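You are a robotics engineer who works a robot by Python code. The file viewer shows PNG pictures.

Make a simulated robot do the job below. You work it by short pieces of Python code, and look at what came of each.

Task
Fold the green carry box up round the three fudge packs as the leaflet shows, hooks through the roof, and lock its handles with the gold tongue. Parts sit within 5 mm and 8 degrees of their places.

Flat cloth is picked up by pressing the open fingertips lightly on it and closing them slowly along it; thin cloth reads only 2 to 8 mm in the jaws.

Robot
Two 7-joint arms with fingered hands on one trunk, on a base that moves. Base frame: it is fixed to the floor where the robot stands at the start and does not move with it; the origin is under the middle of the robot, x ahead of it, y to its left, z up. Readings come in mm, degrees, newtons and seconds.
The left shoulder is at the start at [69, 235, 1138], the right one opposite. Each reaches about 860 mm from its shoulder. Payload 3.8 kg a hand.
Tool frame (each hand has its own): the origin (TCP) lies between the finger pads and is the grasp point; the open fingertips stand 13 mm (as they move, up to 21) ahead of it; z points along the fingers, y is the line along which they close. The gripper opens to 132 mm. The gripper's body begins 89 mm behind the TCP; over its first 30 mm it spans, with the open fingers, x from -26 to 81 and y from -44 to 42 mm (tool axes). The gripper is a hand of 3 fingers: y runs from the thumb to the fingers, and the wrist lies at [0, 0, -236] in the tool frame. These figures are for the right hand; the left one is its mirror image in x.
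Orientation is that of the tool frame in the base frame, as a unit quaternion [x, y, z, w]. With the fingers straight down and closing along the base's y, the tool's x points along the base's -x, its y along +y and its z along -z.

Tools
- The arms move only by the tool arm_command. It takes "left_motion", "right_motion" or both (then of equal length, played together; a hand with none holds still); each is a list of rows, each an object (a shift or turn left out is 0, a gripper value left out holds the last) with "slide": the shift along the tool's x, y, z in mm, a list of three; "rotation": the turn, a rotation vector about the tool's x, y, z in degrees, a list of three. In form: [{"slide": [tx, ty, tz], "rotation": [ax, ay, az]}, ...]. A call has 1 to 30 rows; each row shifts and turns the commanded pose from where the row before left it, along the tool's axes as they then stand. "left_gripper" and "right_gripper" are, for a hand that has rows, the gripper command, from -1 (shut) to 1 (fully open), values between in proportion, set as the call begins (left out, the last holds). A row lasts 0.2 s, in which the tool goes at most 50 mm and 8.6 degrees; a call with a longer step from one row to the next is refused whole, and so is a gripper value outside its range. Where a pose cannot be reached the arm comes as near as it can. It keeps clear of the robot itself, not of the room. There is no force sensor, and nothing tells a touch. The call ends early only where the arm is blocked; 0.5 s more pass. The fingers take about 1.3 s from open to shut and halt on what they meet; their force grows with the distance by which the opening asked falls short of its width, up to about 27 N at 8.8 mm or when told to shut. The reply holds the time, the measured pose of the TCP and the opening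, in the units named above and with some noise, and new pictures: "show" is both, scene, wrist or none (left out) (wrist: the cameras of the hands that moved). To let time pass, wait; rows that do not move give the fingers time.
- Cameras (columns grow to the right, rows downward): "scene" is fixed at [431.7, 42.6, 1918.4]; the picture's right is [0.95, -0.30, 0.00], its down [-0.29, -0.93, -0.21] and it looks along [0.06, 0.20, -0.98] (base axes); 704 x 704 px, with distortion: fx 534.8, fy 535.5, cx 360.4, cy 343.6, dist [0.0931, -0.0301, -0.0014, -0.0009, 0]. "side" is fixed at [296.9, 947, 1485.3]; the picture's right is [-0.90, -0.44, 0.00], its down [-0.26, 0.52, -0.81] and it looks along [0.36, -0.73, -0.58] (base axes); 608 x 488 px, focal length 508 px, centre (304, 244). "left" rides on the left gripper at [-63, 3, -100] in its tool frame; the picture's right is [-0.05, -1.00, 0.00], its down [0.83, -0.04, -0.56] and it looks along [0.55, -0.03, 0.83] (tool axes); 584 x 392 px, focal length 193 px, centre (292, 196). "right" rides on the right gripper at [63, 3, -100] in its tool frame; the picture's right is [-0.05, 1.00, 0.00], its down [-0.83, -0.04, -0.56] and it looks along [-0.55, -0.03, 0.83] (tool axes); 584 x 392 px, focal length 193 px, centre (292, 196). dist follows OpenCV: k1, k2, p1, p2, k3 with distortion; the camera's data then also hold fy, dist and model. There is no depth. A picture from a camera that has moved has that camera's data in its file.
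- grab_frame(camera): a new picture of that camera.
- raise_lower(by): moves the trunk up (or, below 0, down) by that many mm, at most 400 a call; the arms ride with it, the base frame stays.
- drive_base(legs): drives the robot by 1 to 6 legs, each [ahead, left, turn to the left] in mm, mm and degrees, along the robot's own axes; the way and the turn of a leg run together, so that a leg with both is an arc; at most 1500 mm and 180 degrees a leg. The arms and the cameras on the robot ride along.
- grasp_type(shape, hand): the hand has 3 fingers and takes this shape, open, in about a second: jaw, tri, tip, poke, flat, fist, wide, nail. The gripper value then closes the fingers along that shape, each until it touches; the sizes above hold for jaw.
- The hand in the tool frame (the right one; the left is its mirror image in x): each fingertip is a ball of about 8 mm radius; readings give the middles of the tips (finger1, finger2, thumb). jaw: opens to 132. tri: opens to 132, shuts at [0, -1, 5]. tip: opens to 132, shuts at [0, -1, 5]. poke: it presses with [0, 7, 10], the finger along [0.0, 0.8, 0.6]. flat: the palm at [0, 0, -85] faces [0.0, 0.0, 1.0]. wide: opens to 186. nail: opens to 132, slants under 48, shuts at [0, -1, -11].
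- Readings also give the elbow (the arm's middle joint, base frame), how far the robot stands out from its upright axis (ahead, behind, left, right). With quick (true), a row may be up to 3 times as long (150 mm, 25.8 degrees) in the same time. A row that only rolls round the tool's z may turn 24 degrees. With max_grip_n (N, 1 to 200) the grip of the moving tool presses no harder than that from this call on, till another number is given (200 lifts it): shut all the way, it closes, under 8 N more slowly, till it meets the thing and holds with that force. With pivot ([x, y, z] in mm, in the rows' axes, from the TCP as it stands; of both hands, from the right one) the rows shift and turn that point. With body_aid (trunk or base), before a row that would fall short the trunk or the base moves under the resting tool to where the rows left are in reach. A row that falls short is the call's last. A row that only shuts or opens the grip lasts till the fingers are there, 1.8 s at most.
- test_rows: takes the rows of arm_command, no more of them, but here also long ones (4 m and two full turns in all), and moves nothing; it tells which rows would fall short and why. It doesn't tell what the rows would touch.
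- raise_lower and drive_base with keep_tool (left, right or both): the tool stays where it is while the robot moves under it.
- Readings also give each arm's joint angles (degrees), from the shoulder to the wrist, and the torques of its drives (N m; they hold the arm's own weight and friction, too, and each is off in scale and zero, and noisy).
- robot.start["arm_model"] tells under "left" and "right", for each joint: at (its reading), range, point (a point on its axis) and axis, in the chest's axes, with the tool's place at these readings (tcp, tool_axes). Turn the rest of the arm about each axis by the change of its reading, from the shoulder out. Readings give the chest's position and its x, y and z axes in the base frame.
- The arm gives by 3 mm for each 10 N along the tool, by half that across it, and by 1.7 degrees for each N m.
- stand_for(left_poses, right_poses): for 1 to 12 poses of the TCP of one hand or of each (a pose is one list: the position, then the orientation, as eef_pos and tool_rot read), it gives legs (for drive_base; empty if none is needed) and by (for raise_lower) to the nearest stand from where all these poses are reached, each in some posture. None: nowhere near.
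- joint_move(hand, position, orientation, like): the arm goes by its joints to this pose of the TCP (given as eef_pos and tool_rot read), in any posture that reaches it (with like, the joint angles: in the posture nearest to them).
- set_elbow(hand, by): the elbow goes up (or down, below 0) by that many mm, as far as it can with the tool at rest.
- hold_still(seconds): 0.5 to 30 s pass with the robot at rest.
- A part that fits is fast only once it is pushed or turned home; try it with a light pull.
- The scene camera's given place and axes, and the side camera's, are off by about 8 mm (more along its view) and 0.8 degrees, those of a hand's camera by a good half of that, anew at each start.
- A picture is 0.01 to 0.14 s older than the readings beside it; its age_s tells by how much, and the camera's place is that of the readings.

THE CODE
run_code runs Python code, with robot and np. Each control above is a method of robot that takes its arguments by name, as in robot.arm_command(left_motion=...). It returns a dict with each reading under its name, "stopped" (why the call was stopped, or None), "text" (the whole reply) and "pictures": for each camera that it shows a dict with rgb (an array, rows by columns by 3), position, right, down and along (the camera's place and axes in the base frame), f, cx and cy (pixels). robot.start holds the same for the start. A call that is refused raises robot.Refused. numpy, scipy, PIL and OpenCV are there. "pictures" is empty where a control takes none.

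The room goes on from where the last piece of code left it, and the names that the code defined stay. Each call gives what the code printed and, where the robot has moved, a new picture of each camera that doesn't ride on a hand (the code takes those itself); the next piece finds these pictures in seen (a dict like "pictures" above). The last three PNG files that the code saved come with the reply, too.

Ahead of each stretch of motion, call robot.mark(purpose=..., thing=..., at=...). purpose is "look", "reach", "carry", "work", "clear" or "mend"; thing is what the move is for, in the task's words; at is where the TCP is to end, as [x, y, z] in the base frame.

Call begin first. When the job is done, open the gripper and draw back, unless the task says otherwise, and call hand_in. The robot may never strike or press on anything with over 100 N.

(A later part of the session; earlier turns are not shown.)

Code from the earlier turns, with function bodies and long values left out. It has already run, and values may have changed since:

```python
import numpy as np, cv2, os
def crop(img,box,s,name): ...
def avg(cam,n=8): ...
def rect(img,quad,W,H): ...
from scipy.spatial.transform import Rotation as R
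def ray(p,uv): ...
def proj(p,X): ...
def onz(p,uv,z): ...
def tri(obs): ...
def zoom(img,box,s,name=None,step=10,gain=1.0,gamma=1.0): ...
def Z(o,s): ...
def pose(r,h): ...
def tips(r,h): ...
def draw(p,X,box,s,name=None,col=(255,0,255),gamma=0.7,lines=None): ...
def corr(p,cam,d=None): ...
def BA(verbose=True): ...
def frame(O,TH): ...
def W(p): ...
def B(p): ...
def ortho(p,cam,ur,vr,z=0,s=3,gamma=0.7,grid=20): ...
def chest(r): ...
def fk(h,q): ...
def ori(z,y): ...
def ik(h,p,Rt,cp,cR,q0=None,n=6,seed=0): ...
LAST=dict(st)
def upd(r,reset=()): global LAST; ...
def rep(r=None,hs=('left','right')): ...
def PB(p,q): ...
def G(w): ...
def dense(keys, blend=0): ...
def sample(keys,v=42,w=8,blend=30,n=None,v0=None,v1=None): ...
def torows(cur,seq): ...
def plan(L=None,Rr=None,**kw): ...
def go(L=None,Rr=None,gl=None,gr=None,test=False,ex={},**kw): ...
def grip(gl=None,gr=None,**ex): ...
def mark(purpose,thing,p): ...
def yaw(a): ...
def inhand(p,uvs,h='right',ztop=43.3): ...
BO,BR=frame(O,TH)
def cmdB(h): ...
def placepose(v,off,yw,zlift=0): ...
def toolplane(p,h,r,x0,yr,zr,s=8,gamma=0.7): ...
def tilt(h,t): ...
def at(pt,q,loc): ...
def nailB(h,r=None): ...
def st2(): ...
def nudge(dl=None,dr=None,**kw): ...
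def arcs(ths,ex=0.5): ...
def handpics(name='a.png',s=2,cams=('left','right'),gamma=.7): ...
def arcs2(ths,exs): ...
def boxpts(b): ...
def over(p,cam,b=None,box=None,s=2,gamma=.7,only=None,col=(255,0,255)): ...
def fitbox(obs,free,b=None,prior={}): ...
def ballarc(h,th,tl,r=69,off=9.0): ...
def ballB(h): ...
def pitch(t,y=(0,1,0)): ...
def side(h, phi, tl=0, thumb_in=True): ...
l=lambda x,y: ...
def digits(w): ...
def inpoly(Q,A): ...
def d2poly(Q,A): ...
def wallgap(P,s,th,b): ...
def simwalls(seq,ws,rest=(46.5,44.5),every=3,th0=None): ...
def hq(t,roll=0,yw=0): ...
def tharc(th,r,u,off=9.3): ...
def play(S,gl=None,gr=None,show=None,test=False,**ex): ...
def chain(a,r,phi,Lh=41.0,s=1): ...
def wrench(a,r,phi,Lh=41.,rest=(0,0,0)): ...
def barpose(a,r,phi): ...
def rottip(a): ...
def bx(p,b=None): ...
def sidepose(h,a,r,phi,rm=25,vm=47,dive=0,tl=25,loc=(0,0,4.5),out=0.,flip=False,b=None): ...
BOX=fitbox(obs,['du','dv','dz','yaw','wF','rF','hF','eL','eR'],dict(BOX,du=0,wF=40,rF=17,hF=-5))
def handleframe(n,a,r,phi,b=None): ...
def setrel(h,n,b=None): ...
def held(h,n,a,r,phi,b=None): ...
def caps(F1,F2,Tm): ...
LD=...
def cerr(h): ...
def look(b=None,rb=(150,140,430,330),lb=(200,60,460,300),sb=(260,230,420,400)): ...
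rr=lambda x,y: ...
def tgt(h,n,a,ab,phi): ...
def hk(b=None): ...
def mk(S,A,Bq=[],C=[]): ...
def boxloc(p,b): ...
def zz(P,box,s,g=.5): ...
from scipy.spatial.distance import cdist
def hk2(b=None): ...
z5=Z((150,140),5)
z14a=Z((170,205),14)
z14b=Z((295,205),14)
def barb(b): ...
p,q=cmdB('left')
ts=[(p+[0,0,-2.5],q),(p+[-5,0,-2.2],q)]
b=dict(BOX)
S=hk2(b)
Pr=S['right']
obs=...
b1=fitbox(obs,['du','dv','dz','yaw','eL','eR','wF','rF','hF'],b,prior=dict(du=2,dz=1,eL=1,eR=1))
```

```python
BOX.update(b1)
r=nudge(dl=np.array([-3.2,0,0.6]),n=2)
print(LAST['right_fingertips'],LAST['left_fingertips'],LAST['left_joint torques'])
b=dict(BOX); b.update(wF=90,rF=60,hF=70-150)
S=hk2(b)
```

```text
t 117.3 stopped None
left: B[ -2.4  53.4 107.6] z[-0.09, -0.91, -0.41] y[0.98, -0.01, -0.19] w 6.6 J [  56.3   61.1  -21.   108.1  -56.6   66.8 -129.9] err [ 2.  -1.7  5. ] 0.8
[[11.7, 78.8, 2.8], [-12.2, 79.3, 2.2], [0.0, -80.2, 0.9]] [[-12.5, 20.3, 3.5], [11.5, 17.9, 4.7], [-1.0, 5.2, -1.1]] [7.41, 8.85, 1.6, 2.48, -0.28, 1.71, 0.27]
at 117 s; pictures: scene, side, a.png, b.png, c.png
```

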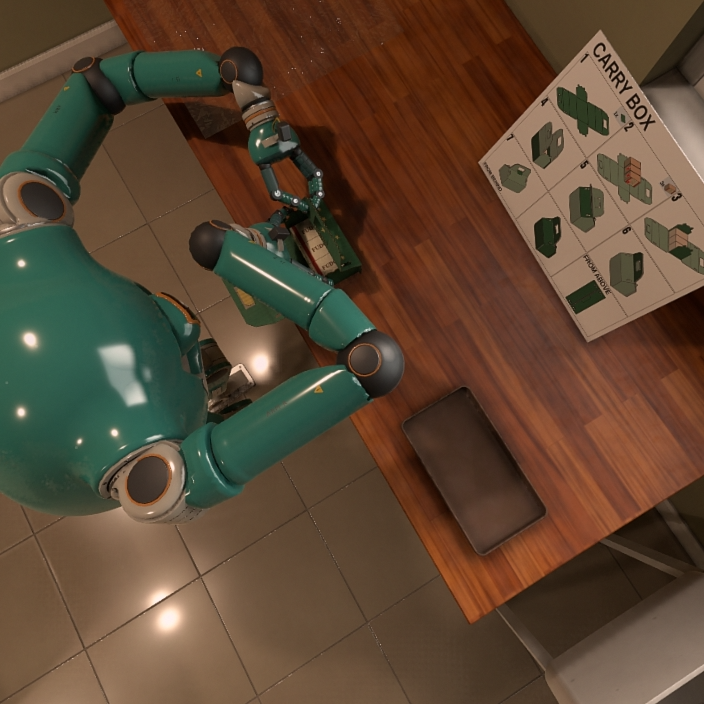

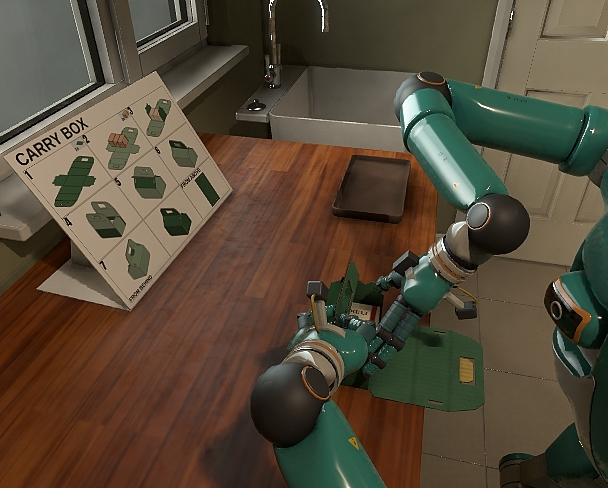

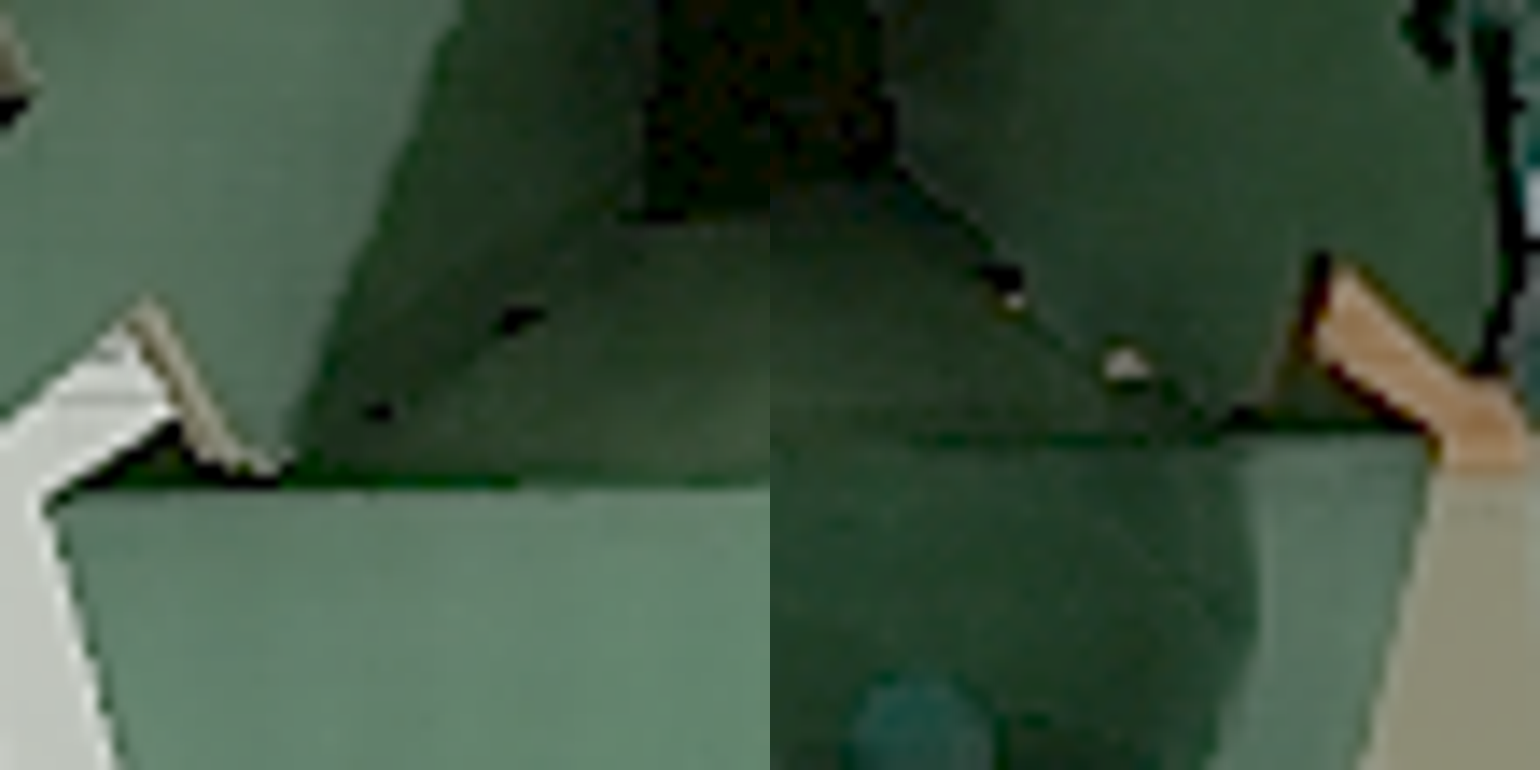

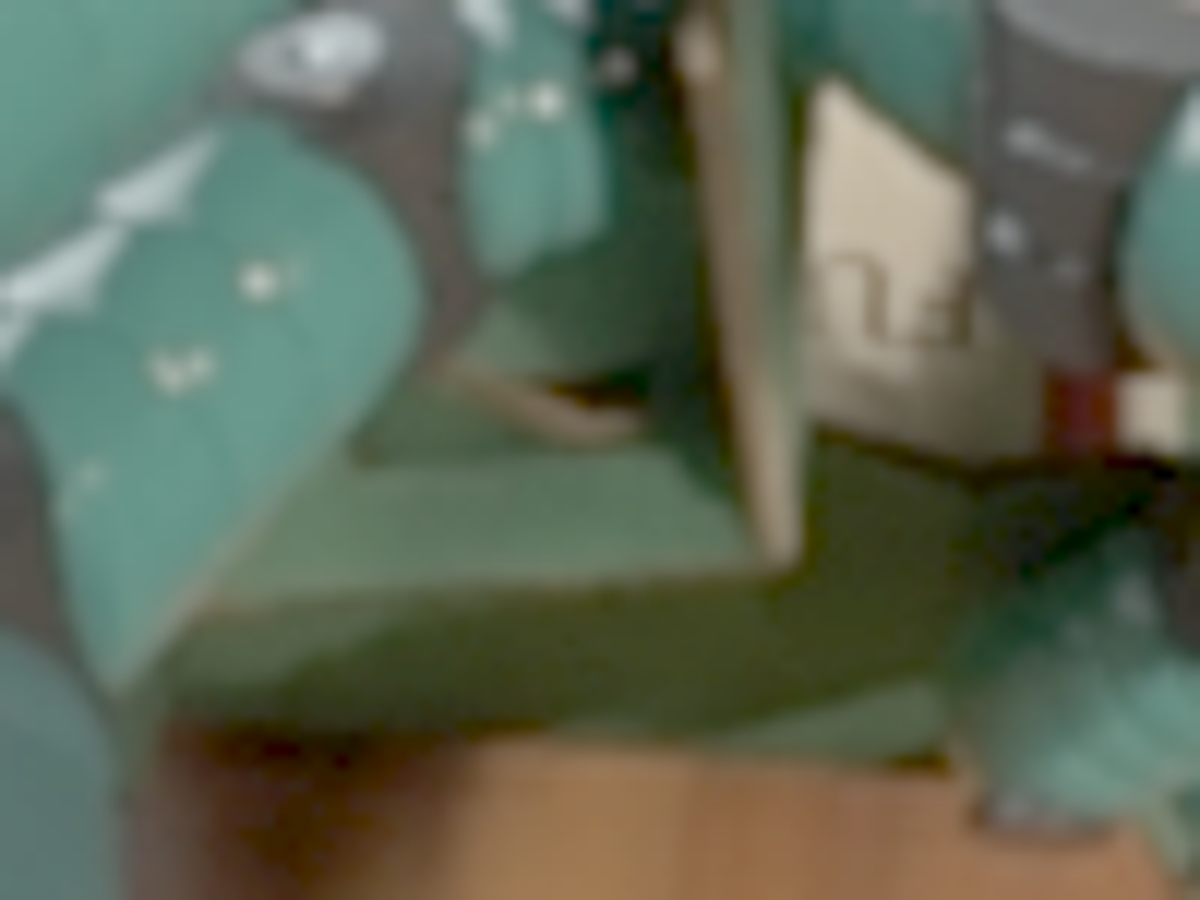

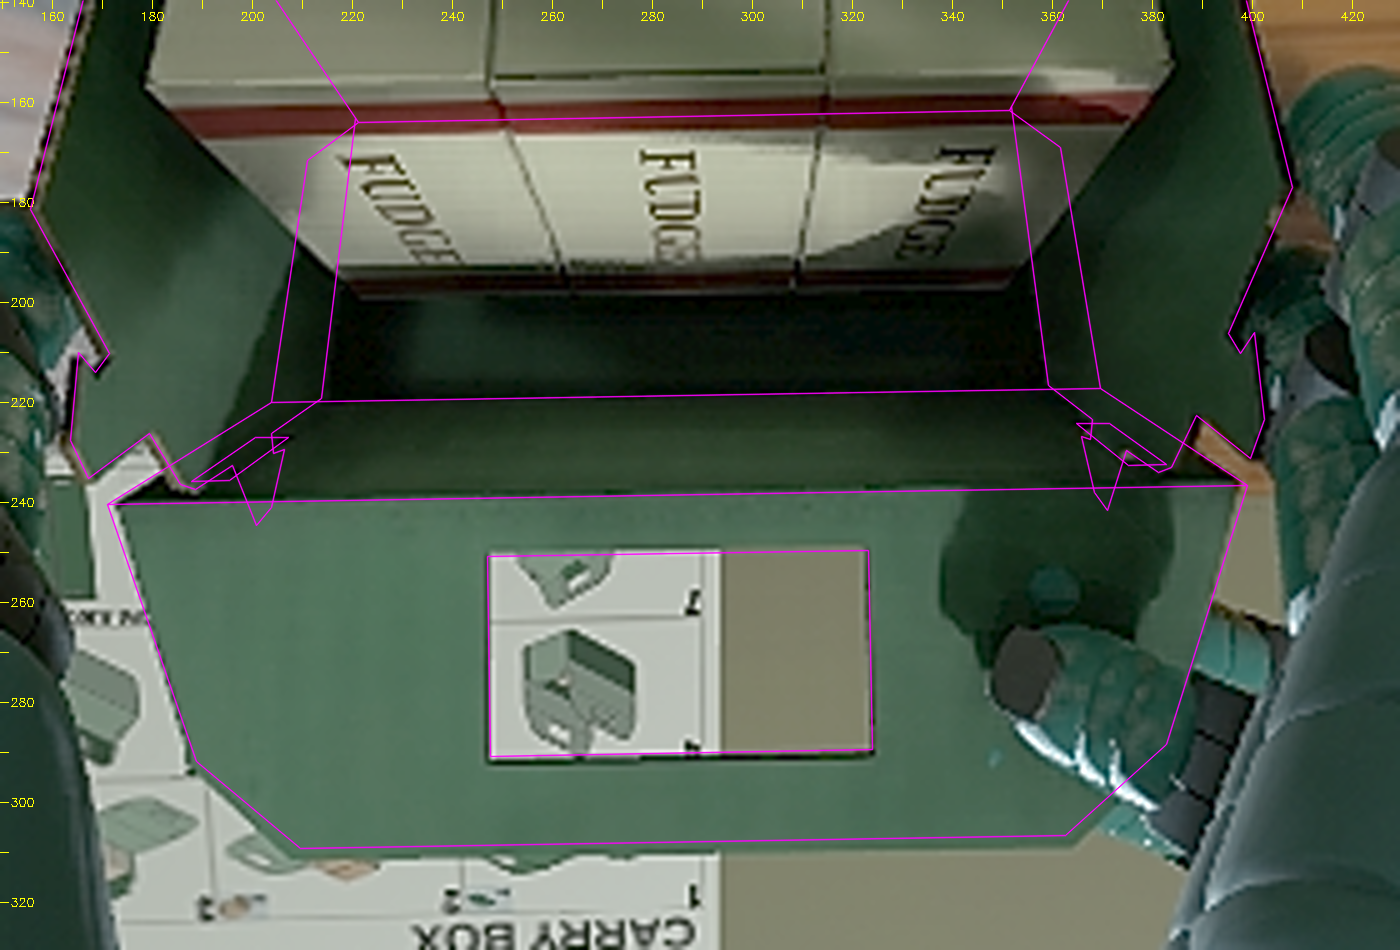

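```python
r=nudge(dl=np.array([-0.3,0,2.8]),n=2)
print(LAST['right_fingertips'],LAST['left_fingertips'],LAST['left_joint torques'])
S=hk2(b)
```

```text
t 118.0 stopped None
left: B[ -3.5  55.  109.6] z[-0.1, -0.91, -0.41] y[0.98, -0.02, -0.2] w 6.6 J [  56.4   61.2  -21.   108.2  -56.5   67.  -129.7] err [ 1.1 -0.1  4.2] 0.6
[[11.7, 78.8, 2.8], [-12.2, 79.3, 2.2], [0.0, -80.2, 0.9]] [[-13.0, 18.5, 3.2], [11.5, 17.9, 4.7], [-1.0, 5.2, -1.1]] [9.74, 8.22, 3.17, 2.03, 0.12, 1.19, 0.26]
at 118 s; pictures: scene, side, a.png, b.png, c.png
```

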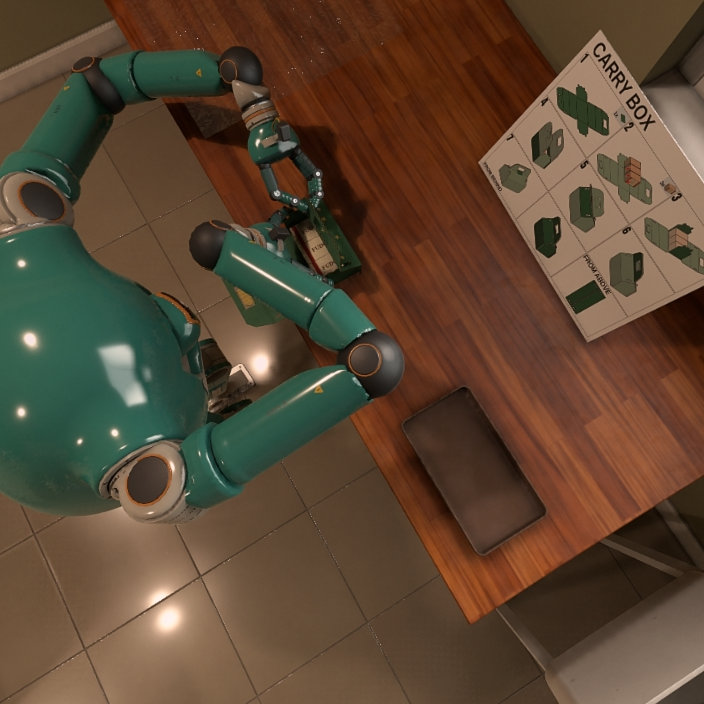

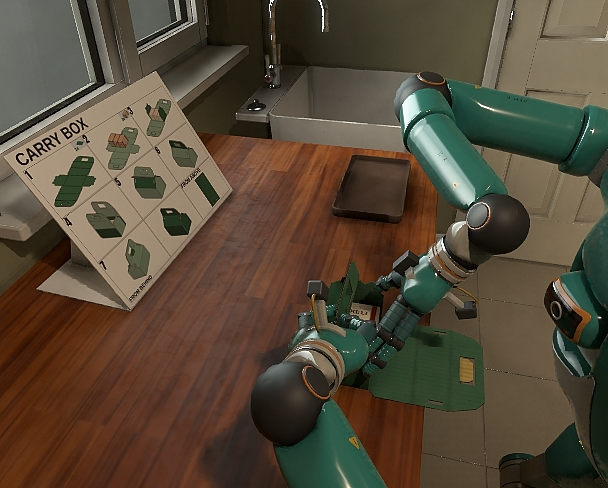

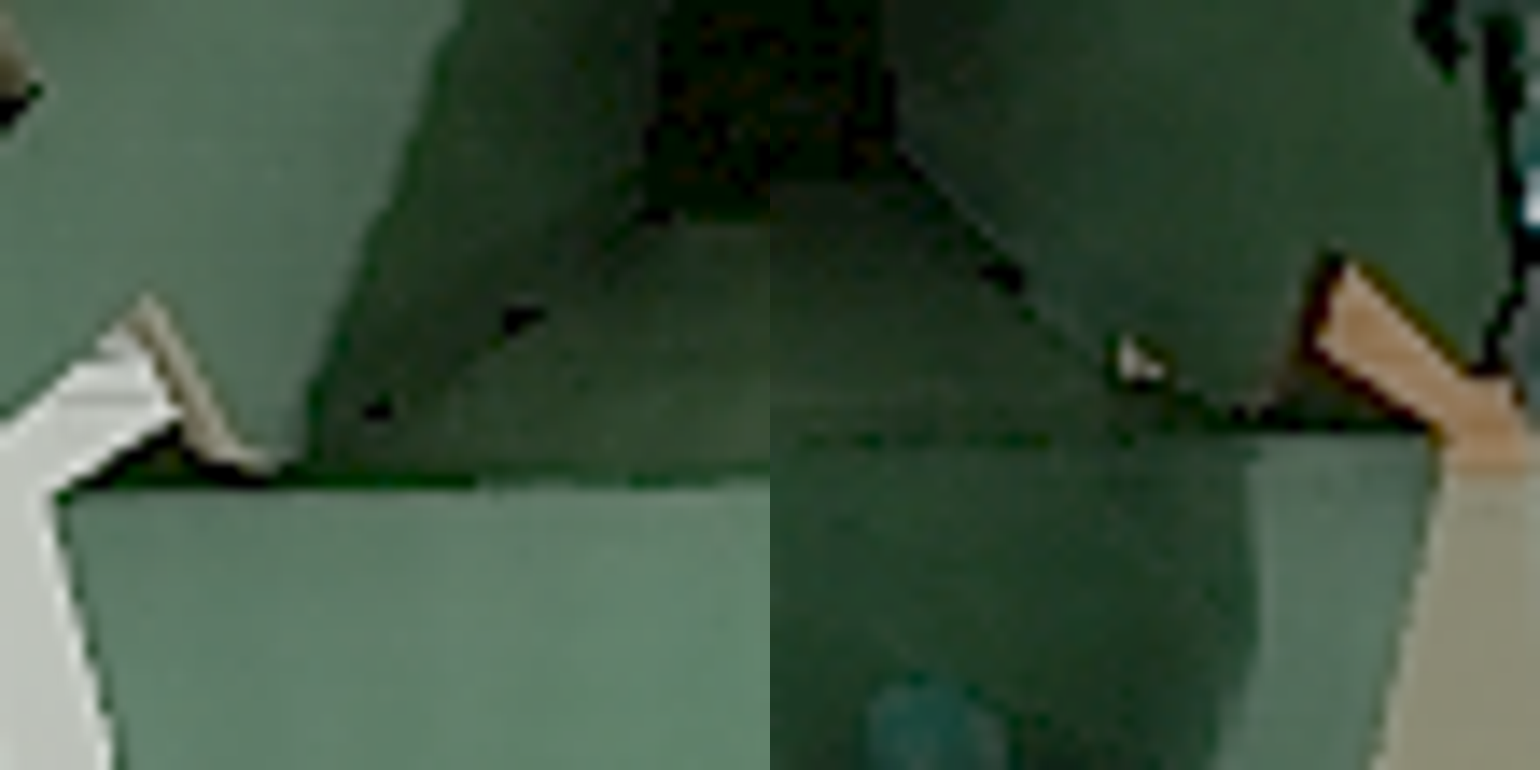

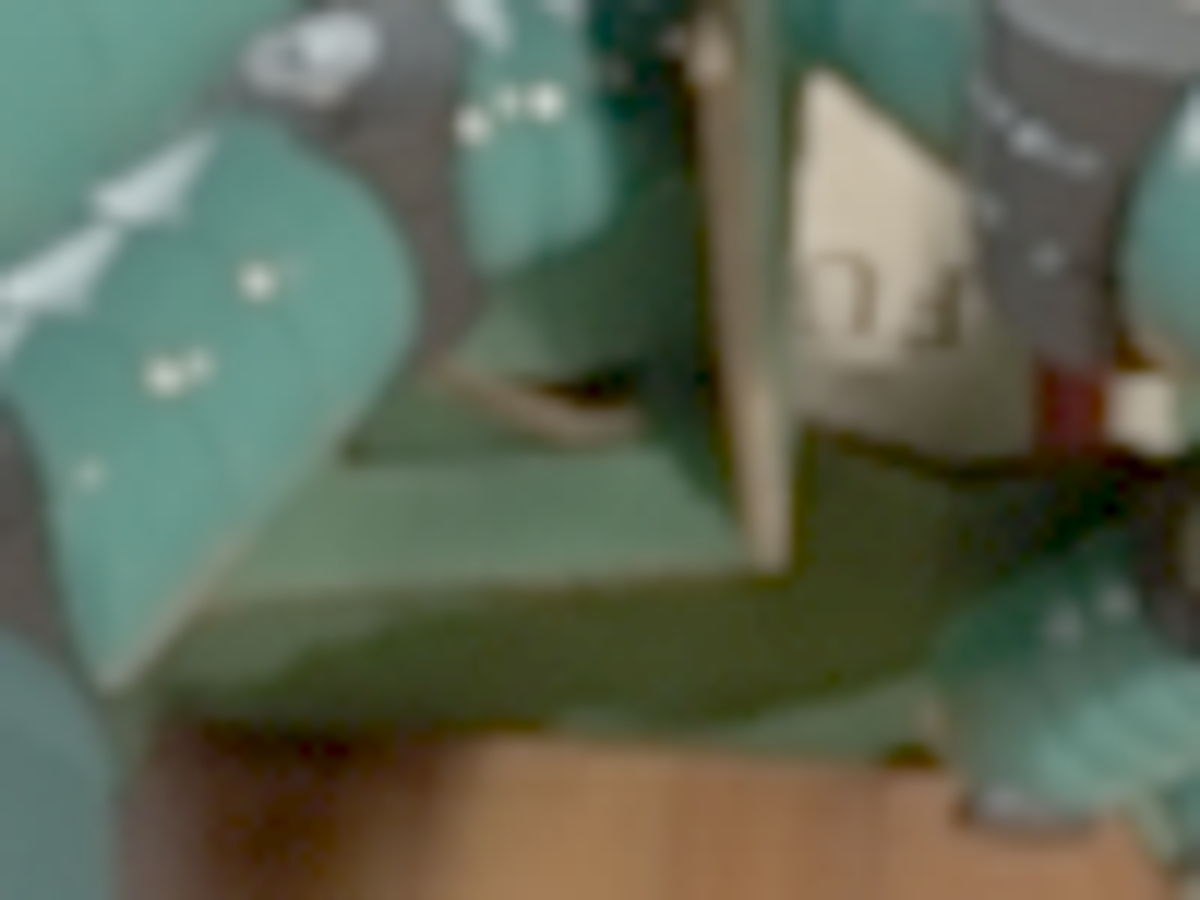

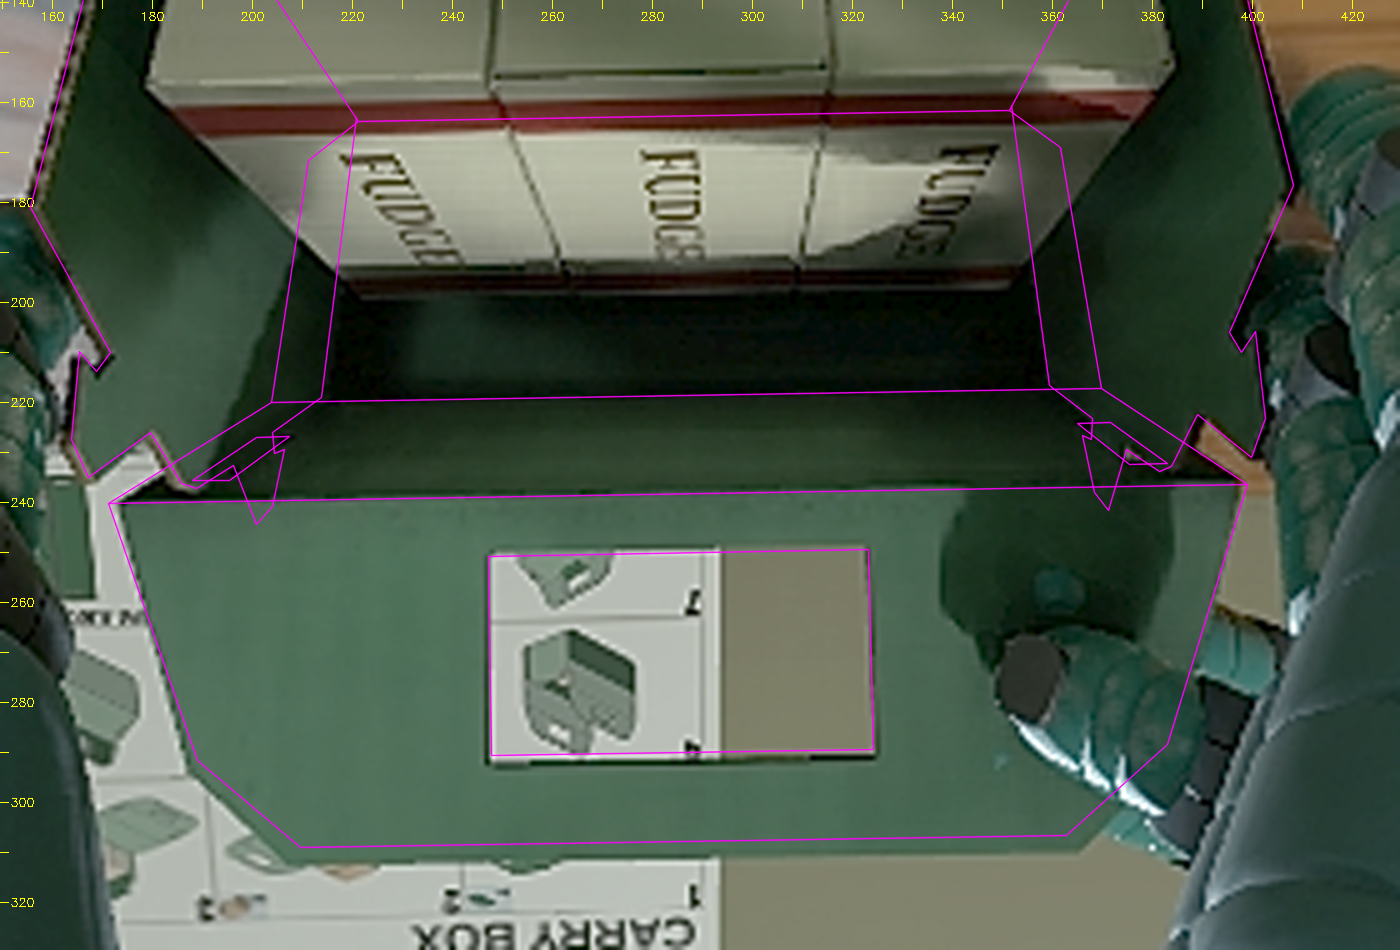

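```python
mark('work','light pull on the far roof',cmdB('left')[0]+[3,0,3.5])
r=nudge(dl=np.array([3,0,3.5]),n=2)
print(LAST['right_fingertips'],LAST['left_fingertips'],LAST['left_joint torques'])
S=hk2(b)
```

```text
t 118.6 stopped None
left: B[ -2.8  54.1 109.8] z[-0.1, -0.91, -0.41] y[0.98, -0.02, -0.2] w 6.6 J [  56.9   61.1  -21.2  107.8  -56.4   67.5 -129.3] err [-1.2 -1.   0.9] 0.3
[[11.7, 78.8, 2.8], [-12.4, 78.4, 2.4], [0.0, -80.2, 0.9]] [[-13.0, 18.5, 3.2], [11.5, 17.9, 4.7], [0.3, 4.7, 0.4]] [12.4, 8.53, 5.68, 1.18, 0.58, -0.11, 0.16]
at 119 s; pictures: scene, side, a.png, b.png, c.png
```

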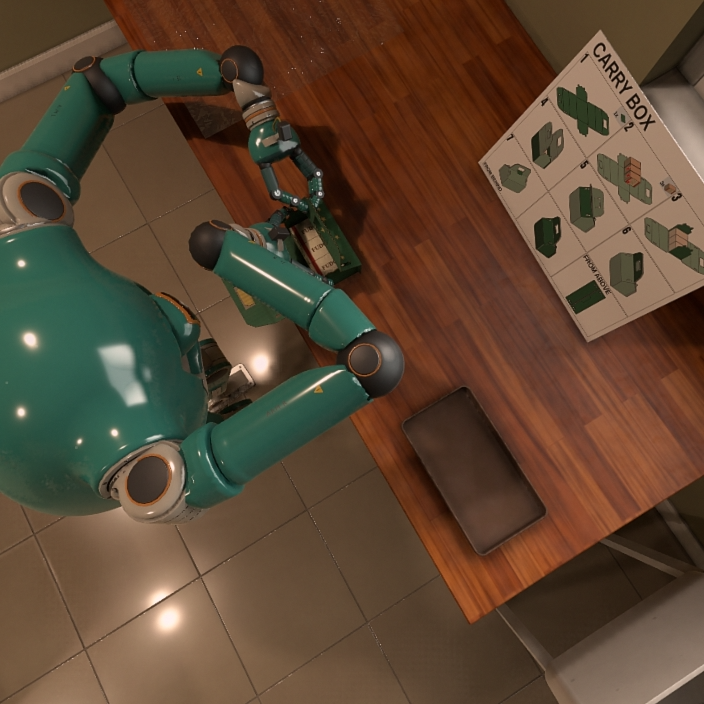

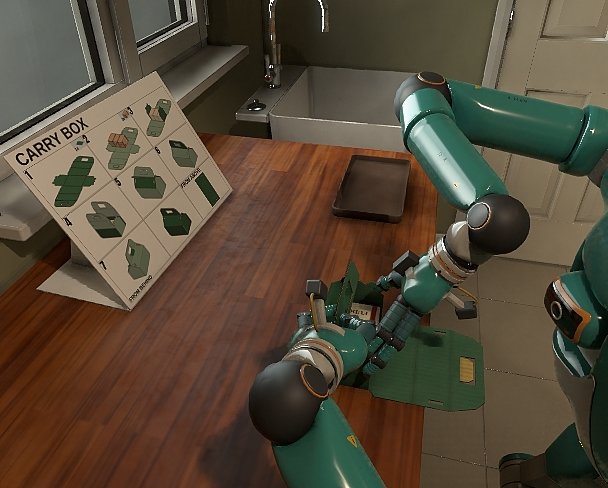

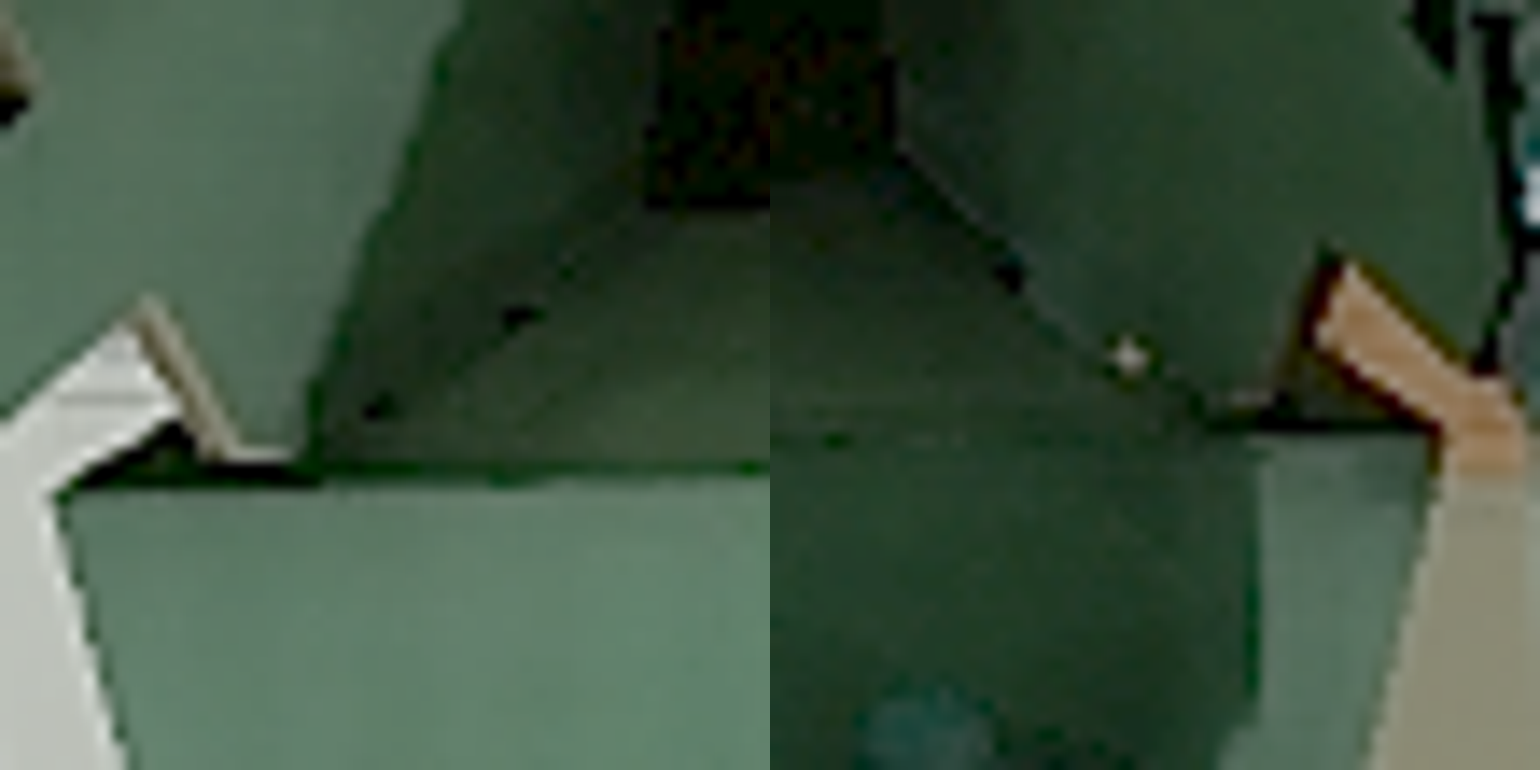

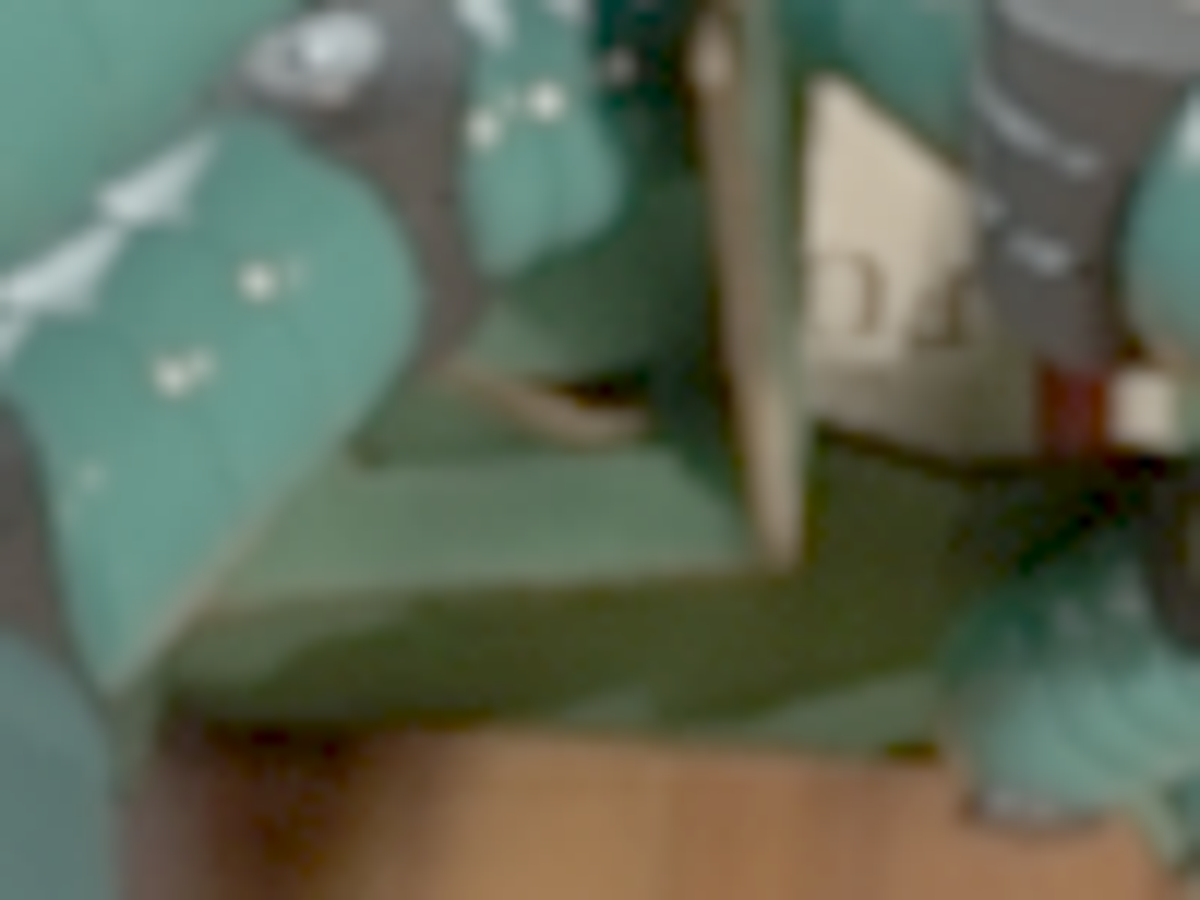

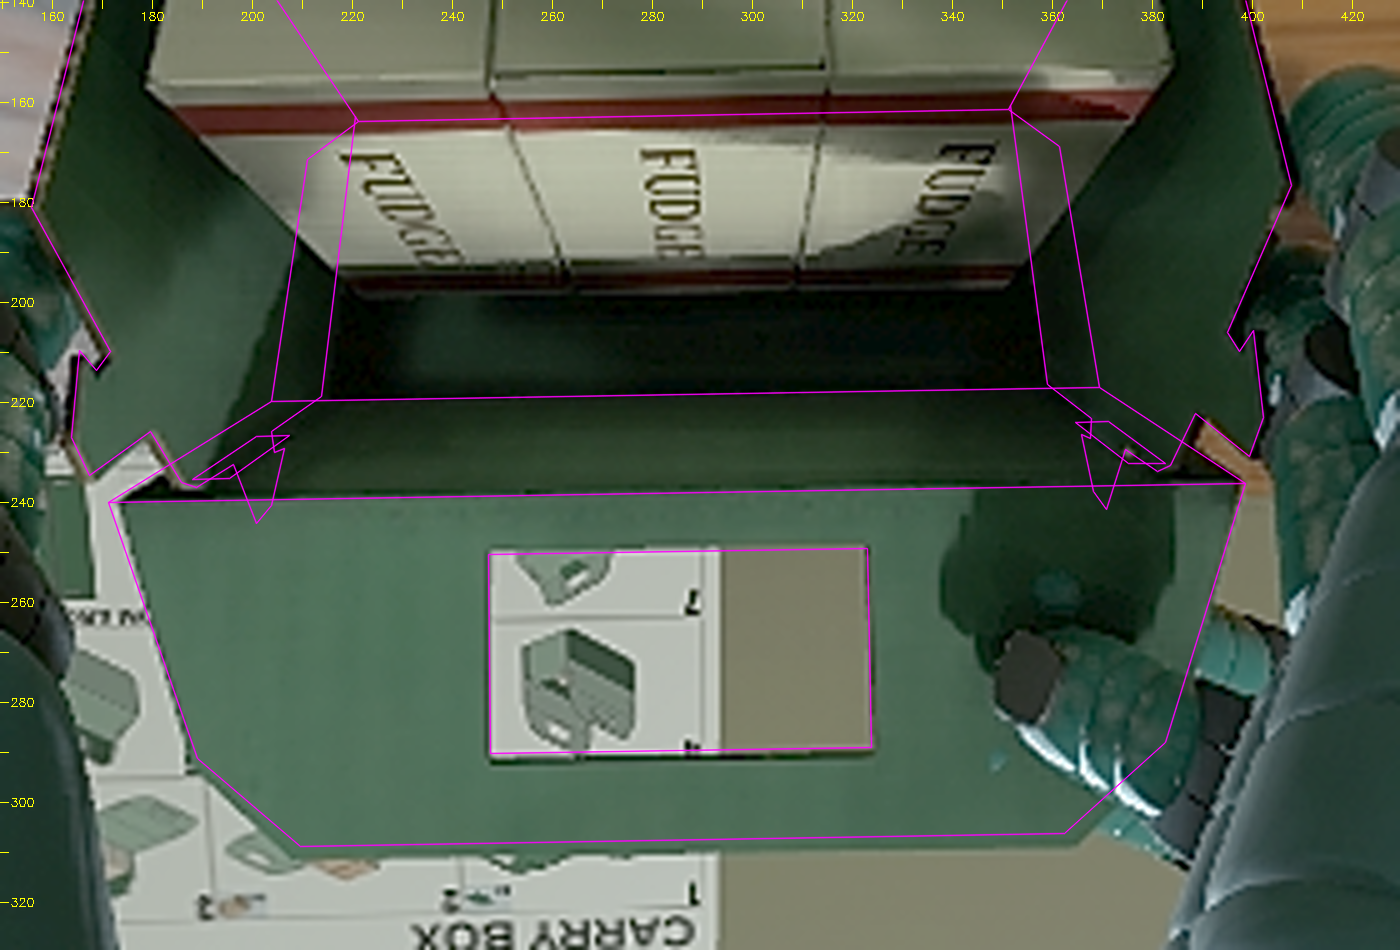

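```python
BOX.update(wF=88.3,rF=62.3,hF=78-150.6)
cp,cR=chest(LAST); print(B(cp))
NP=[(0,0,0),(20,12,15),(45,25,35),(70,35,52),(84,42,60),(86,65,60)]
for back in (0,80):
  cpp=cp-back*BR.apply([1,0,0])
  for tl,dive in ((25,0),(10,0),(0,0),(-15,0),(0,20),(15,20)):
    q0=None; out=[]
    for a,r_,f in NP[::-1]:
        p,q=sidepose('right',a,r_,f,rm=27,vm=46,dive=dive,tl=tl)
        qq,e,m=ik('right',W(p),BR*q,cpp,cR,q0,n=6 if q0 is None else 1); q0=qq
        el=B(cpp+cR@fk('right',qq)[2][3])
        out.append((qq.round(0),round(e,1),round(m),el.round(0)))
    print(back,tl,dive,'\n   end',out[0],'\n   mid',out[3],'\n   start',out[-1])
```

```text
[-427.5  -30.1  223.5]
0 25 0 
   end (array([ 58.,  64., -32., 131., -93.,  38.,  49.]), np.float64(0.0), 13, array([-207., -517.,  119.])) 
   mid (array([  26.,   15.,   -0.,  144., -107.,   78.,   10.]), np.float64(39.7), 0, array([-333., -343.,  -93.])) 
   start (array([ -11.,   25.,  -22.,  143., -101.,   34.,  -64.]), np.float64(0.0), 1, array([-547., -401.,  -47.]))
0 10 0 
   end (array([ 52.,  62., -34., 122., -59.,  31.,   9.]), np.float64(0.0), 22, array([-222., -517.,   95.])) 
   mid (array([ 23.,  21.,  -2., 144., -97.,  69.,   5.]), np.float64(0.5), 0, array([-352., -378.,  -87.])) 
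   start (array([  0.,  32., -18., 137., -84.,  45., -68.]), np.float64(0.0), 7, array([-478., -434.,  -56.]))
0 0 0 
   end (array([ 49.,  58., -33., 115., -40.,  36., -13.]), np.float64(0.0), 29, array([-225., -504.,   67.])) 
   mid (array([ 28.,  49., -18., 136., -69.,  40., -15.]), np.float64(0.0), 8, array([-313., -495.,   -3.])) 
   start (array([  9.,  38., -20., 132., -73.,  49., -71.]), np.float64(0.0), 12, array([-424., -459.,  -49.]))
0 -15 0 
   end (array([ 50.,  52., -38., 104., -18.,  48., -37.]), np.float64(0.0), 40, array([-215., -480.,   46.])) 
   mid (array([ 37.,  53., -30., 124., -34.,  44., -48.]), np.float64(0.0), 20, array([-272., -502.,   25.])) 
   start (array([ 26.,  49., -32., 123., -52.,  52., -83.]), np.float64(0.0), 21, array([-329., -493.,  -11.]))
0 0 20 
   end (array([ 76.,  64., -58., 102., -21.,  53., -24.]), np.float64(0.0), 42, array([-158., -490.,  165.])) 
   mid (array([ 57.,  69., -38., 132., -52.,  39., -17.]), np.float64(0.0), 12, array([-220., -532.,  133.])) 
   start (array([ 21.,  48., -23., 143., -98.,  50., -35.]), np.float64(0.0), 1, array([-352., -496.,  -13.]))
0 15 20 
   end (array([ 80.,  69., -57., 111., -39.,  45.,   0.]), np.float64(0.0), 33, array([-163., -502.,  196.])) 
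   mid (array([ 48.,  57., -19., 142., -88.,  55.,  25.]), np.float64(0.0), 2, array([-229., -505.,   65.])) 
   start (array([   2.,   -6.,   -0.,  144., -114.,   94.,  -52.]), np.float64(26.1), 0, array([-479., -241.,  -98.]))
80 25 0 
   end (array([ 85.,  71., -65., 114., -58.,  22.,  19.]), np.float64(0.0), 30, array([-245., -505.,  217.])) 
   mid (array([  38.,   46.,  -17.,  141., -116.,   49.,   32.]), np.float64(0.0), 3, array([-342., -475.,    3.])) 
   start (array([   5.,   28.,  -20.,  135., -102.,   32.,  -53.]), np.float64(0.0), 9, array([-532., -416.,  -71.]))
80 10 0 
   end (array([ 60.,  55., -34., 104., -54.,  40.,   2.]), np.float64(0.0), 40, array([-262., -480.,   86.])) 
   mid (array([ 39.,  53., -22., 129., -78.,  35.,  -3.]), np.float64(0.0), 15, array([-341., -499.,   29.])) 
   start (array([ 16.,  37., -20., 126., -76.,  40., -67.]), np.float64(0.0), 18, array([-466., -452.,  -54.]))
80 0 0 
   end (array([ 68.,  60., -52.,  97., -15.,  40., -33.]), np.float64(0.0), 47, array([-247., -485.,  124.])) 
   mid (array([ 51.,  64., -40., 121., -31.,  29., -47.]), np.float64(0.0), 23, array([-310., -522.,   93.])) 
   start (array([ 29.,  50., -33., 120., -51.,  37., -83.]), np.float64(0.0), 24, array([-394., -496.,   -2.]))
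80 -15 0 
   end (array([ 67.,  51., -52.,  84.,  -4.,  57., -46.]), np.float64(0.0), 58, array([-235., -452.,   90.])) 
   mid (array([ 54.,  57., -43., 107., -17.,  48., -61.]), np.float64(0.0), 37, array([-287., -492.,   71.])) 
   start (array([ 42.,  51., -40., 109., -38.,  52., -91.]), np.float64(0.0), 35, array([-334., -487.,   21.]))
80 0 20 
   end (array([ 83.,  55., -61.,  80., -19.,  64., -27.]), np.float64(0.0), 51, array([-199., -443.,  167.])) 
   mid (array([ 71.,  68., -51., 115., -37.,  43., -32.]), np.float64(0.0), 29, array([-259., -511.,  165.])) 
   start (array([ 50.,  67., -50., 131., -74.,  26., -47.]), np.float64(0.0), 13, array([-319., -532.,  103.]))
80 15 20 
   end (array([ 92.,  62., -69.,  90., -27.,  53., -12.]), np.float64(0.0), 54, array([-206., -462.,  218.])) 
   mid (array([ 80.,  76., -59., 127., -56.,  29.,  -4.]), np.float64(0.0), 17, array([-268., -525.,  217.])) 
   start (array([  22.,   37.,  -19.,  140., -114.,   54.,  -23.]), np.float64(0.0), 4, array([-432., -450.,  -51.]))
at 119 s; pictures: none, as the robot has not moved
```

```python
SD=caps([(28,-95),(43,-43),(24,-14),(9,5)],[(28,-95),(43,-43),(24,-14),(9,5)],[(-28,-95),(-44,-43),(-25,-14),(-9,4)])
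def poly_pts(P,step=2.0):
    P=np.array(P); c=P.mean(0); u_,s_,vt=np.linalg.svd(P-c); Q=(P-c)@vt[:2].T
    g=np.mgrid[Q[:,0].min():Q[:,0].max()+step:step,Q[:,1].min():Q[:,1].max()+step:step].reshape(2,-1).T
    k=[cv2.pointPolygonTest(Q.astype(np.float32),(float(x),float(y)),False)>=0 for x,y in g]
    E=np.concatenate([np.linspace(P[i],P[(i+1)%len(P)],25) for i in range(len(P))])
    return np.concatenate([c+g[k]@vt[:2],E])
def clear(P,b,keys):
    o=boxpts(b); return {k:round(float(cdist(P,poly_pts(o[k])).min()),1) for k in keys}
def rotH(pq,ang,b=None,n='F'):
    b=b or BOX; H,_=handleframe(n,b['w'+n],b['r'+n],70,b); ax=R.from_euler('z',b['yaw'],degrees=True).apply([0,1,0])
    Q=R.from_rotvec(ax*np.radians(ang)*(1 if n=='F' else -1)); return H+Q.apply(pq[0]-H),Q*pq[1]
L0=(np.array([0.7,54.6,109.2]),cmdB('left')[1])
for out,fN in ((0,60),(8,60),(8,66),(12,66),(12,60)):
    bb=dict(BOX); bb.update(hF=70-out-150.6,wN=88.3,rN=62.3,hN=fN-150.6)
    p,q=rotH(L0,out); cl=clear(p+q.apply(LD),bb,['eL','rF','hN','rN'])
    print('out',out,'fN',fN,'left',cl)
    for tl,rm,vm in ((25,27,46),(15,30,46),(20,29,46)):
        p,q=sidepose('right',88.3,62.3,fN,rm=rm,vm=vm,tl=tl); print('     right',tl,rm,clear(p+q.apply(SD),bb,['eR','rN','hF','rF']))
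```

```text
out 0 fN 60 left {'eL': 14.4, 'rF': 16.2, 'hN': 9.6, 'rN': 18.8}
     right 25 27 {'eR': 11.6, 'rN': 15.9, 'hF': 12.6, 'rF': 19.9}
     right 15 30 {'eR': 12.2, 'rN': 18.2, 'hF': 12.7, 'rF': 22.0}
     right 20 29 {'eR': 12.4, 'rN': 17.5, 'hF': 13.1, 'rF': 21.3}
out 8 fN 60 left {'eL': 11.7, 'rF': 15.2, 'hN': 14.5, 'rN': 19.0}
     right 25 27 {'eR': 11.6, 'rN': 15.9, 'hF': 17.9, 'rF': 19.9}
     right 15 30 {'eR': 12.2, 'rN': 18.2, 'hF': 18.0, 'rF': 22.0}
     right 20 29 {'eR': 12.4, 'rN': 17.5, 'hF': 18.4, 'rF': 21.3}
out 8 fN 66 left {'eL': 11.7, 'rF': 15.2, 'hN': 10.9, 'rN': 19.0}
     right 25 27 {'eR': 13.3, 'rN': 16.7, 'hF': 13.8, 'rF': 19.8}
     right 15 30 {'eR': 13.9, 'rN': 19.1, 'hF': 13.9, 'rF': 21.8}
     right 20 29 {'eR': 14.1, 'rN': 18.3, 'hF': 14.3, 'rF': 21.2}
out 12 fN 66 left {'eL': 10.5, 'rF': 14.6, 'hN': 13.4, 'rN': 19.0}
     right 25 27 {'eR': 13.3, 'rN': 16.7, 'hF': 16.5, 'rF': 19.8}
     right 15 30 {'eR': 13.9, 'rN': 19.1, 'hF': 16.5, 'rF': 21.8}
     right 20 29 {'eR': 14.1, 'rN': 18.3, 'hF': 17.0, 'rF': 21.2}
out 12 fN 60 left {'eL': 10.5, 'rF': 14.6, 'hN': 17.0, 'rN': 19.0}
     right 25 27 {'eR': 11.6, 'rN': 15.9, 'hF': 20.0, 'rF': 19.9}
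     right 15 30 {'eR': 12.2, 'rN': 18.2, 'hF': 20.6, 'rF': 22.0}
     right 20 29 {'eR': 12.4, 'rN': 17.5, 'hF': 21.0, 'rF': 21.3}
at 119 s; pictures: none, as the robot has not moved
```

```python
p,q=rotH(L0,8); t=(p-np.array([-1.0,-0.3,4.4]),q); print(p,t[0])
mark('clear','end walls, now held by the far roof',cmdB('right')[0])
r=go(L=[t],Rr=[cmdB('right')],gr=165,n=3)
print(LAST['right_fingertips'],LAST['left_fingertips'],LAST['left_joint torques'])
b=dict(BOX); b.update(hF=62-150.6,eL=90,eR=90)
S=hk2(b)
```

```text
[  4.4  54.5 108.9] [  5.4  54.8 104.5]
t 119.6 stopped None
left: B[  5.4  54.4 107.9] z[-0.16, -0.91, -0.4] y[0.94, -0.01, -0.34] w 6.4 J [  59.3   59.5  -23.3  102.7  -53.5   70.8 -125.7] err [-0.1 -0.4  3.4] 0.1
right: B[-29.1   4.5  59.2] z[0.58, -0.0, -0.82] y[-0.0, 1.0, -0.0] w 164.4 J [117.   32.  -79.  123.3  65.  -97.7  25.6] err [0.4 0.4 2.2] 0.3
[[12.2, 90.5, -5.2], [-11.3, 91.4, -6.2], [-0.2, -92.4, -7.2]] [[-12.0, 20.5, 3.9], [12.0, 16.3, 3.9], [0.3, 4.7, 0.4]] [11.67, 7.67, 4.14, 1.06, -0.29, -0.03, 0.01]
at 120 s; pictures: scene, side, a.png, b.png, c.png
```

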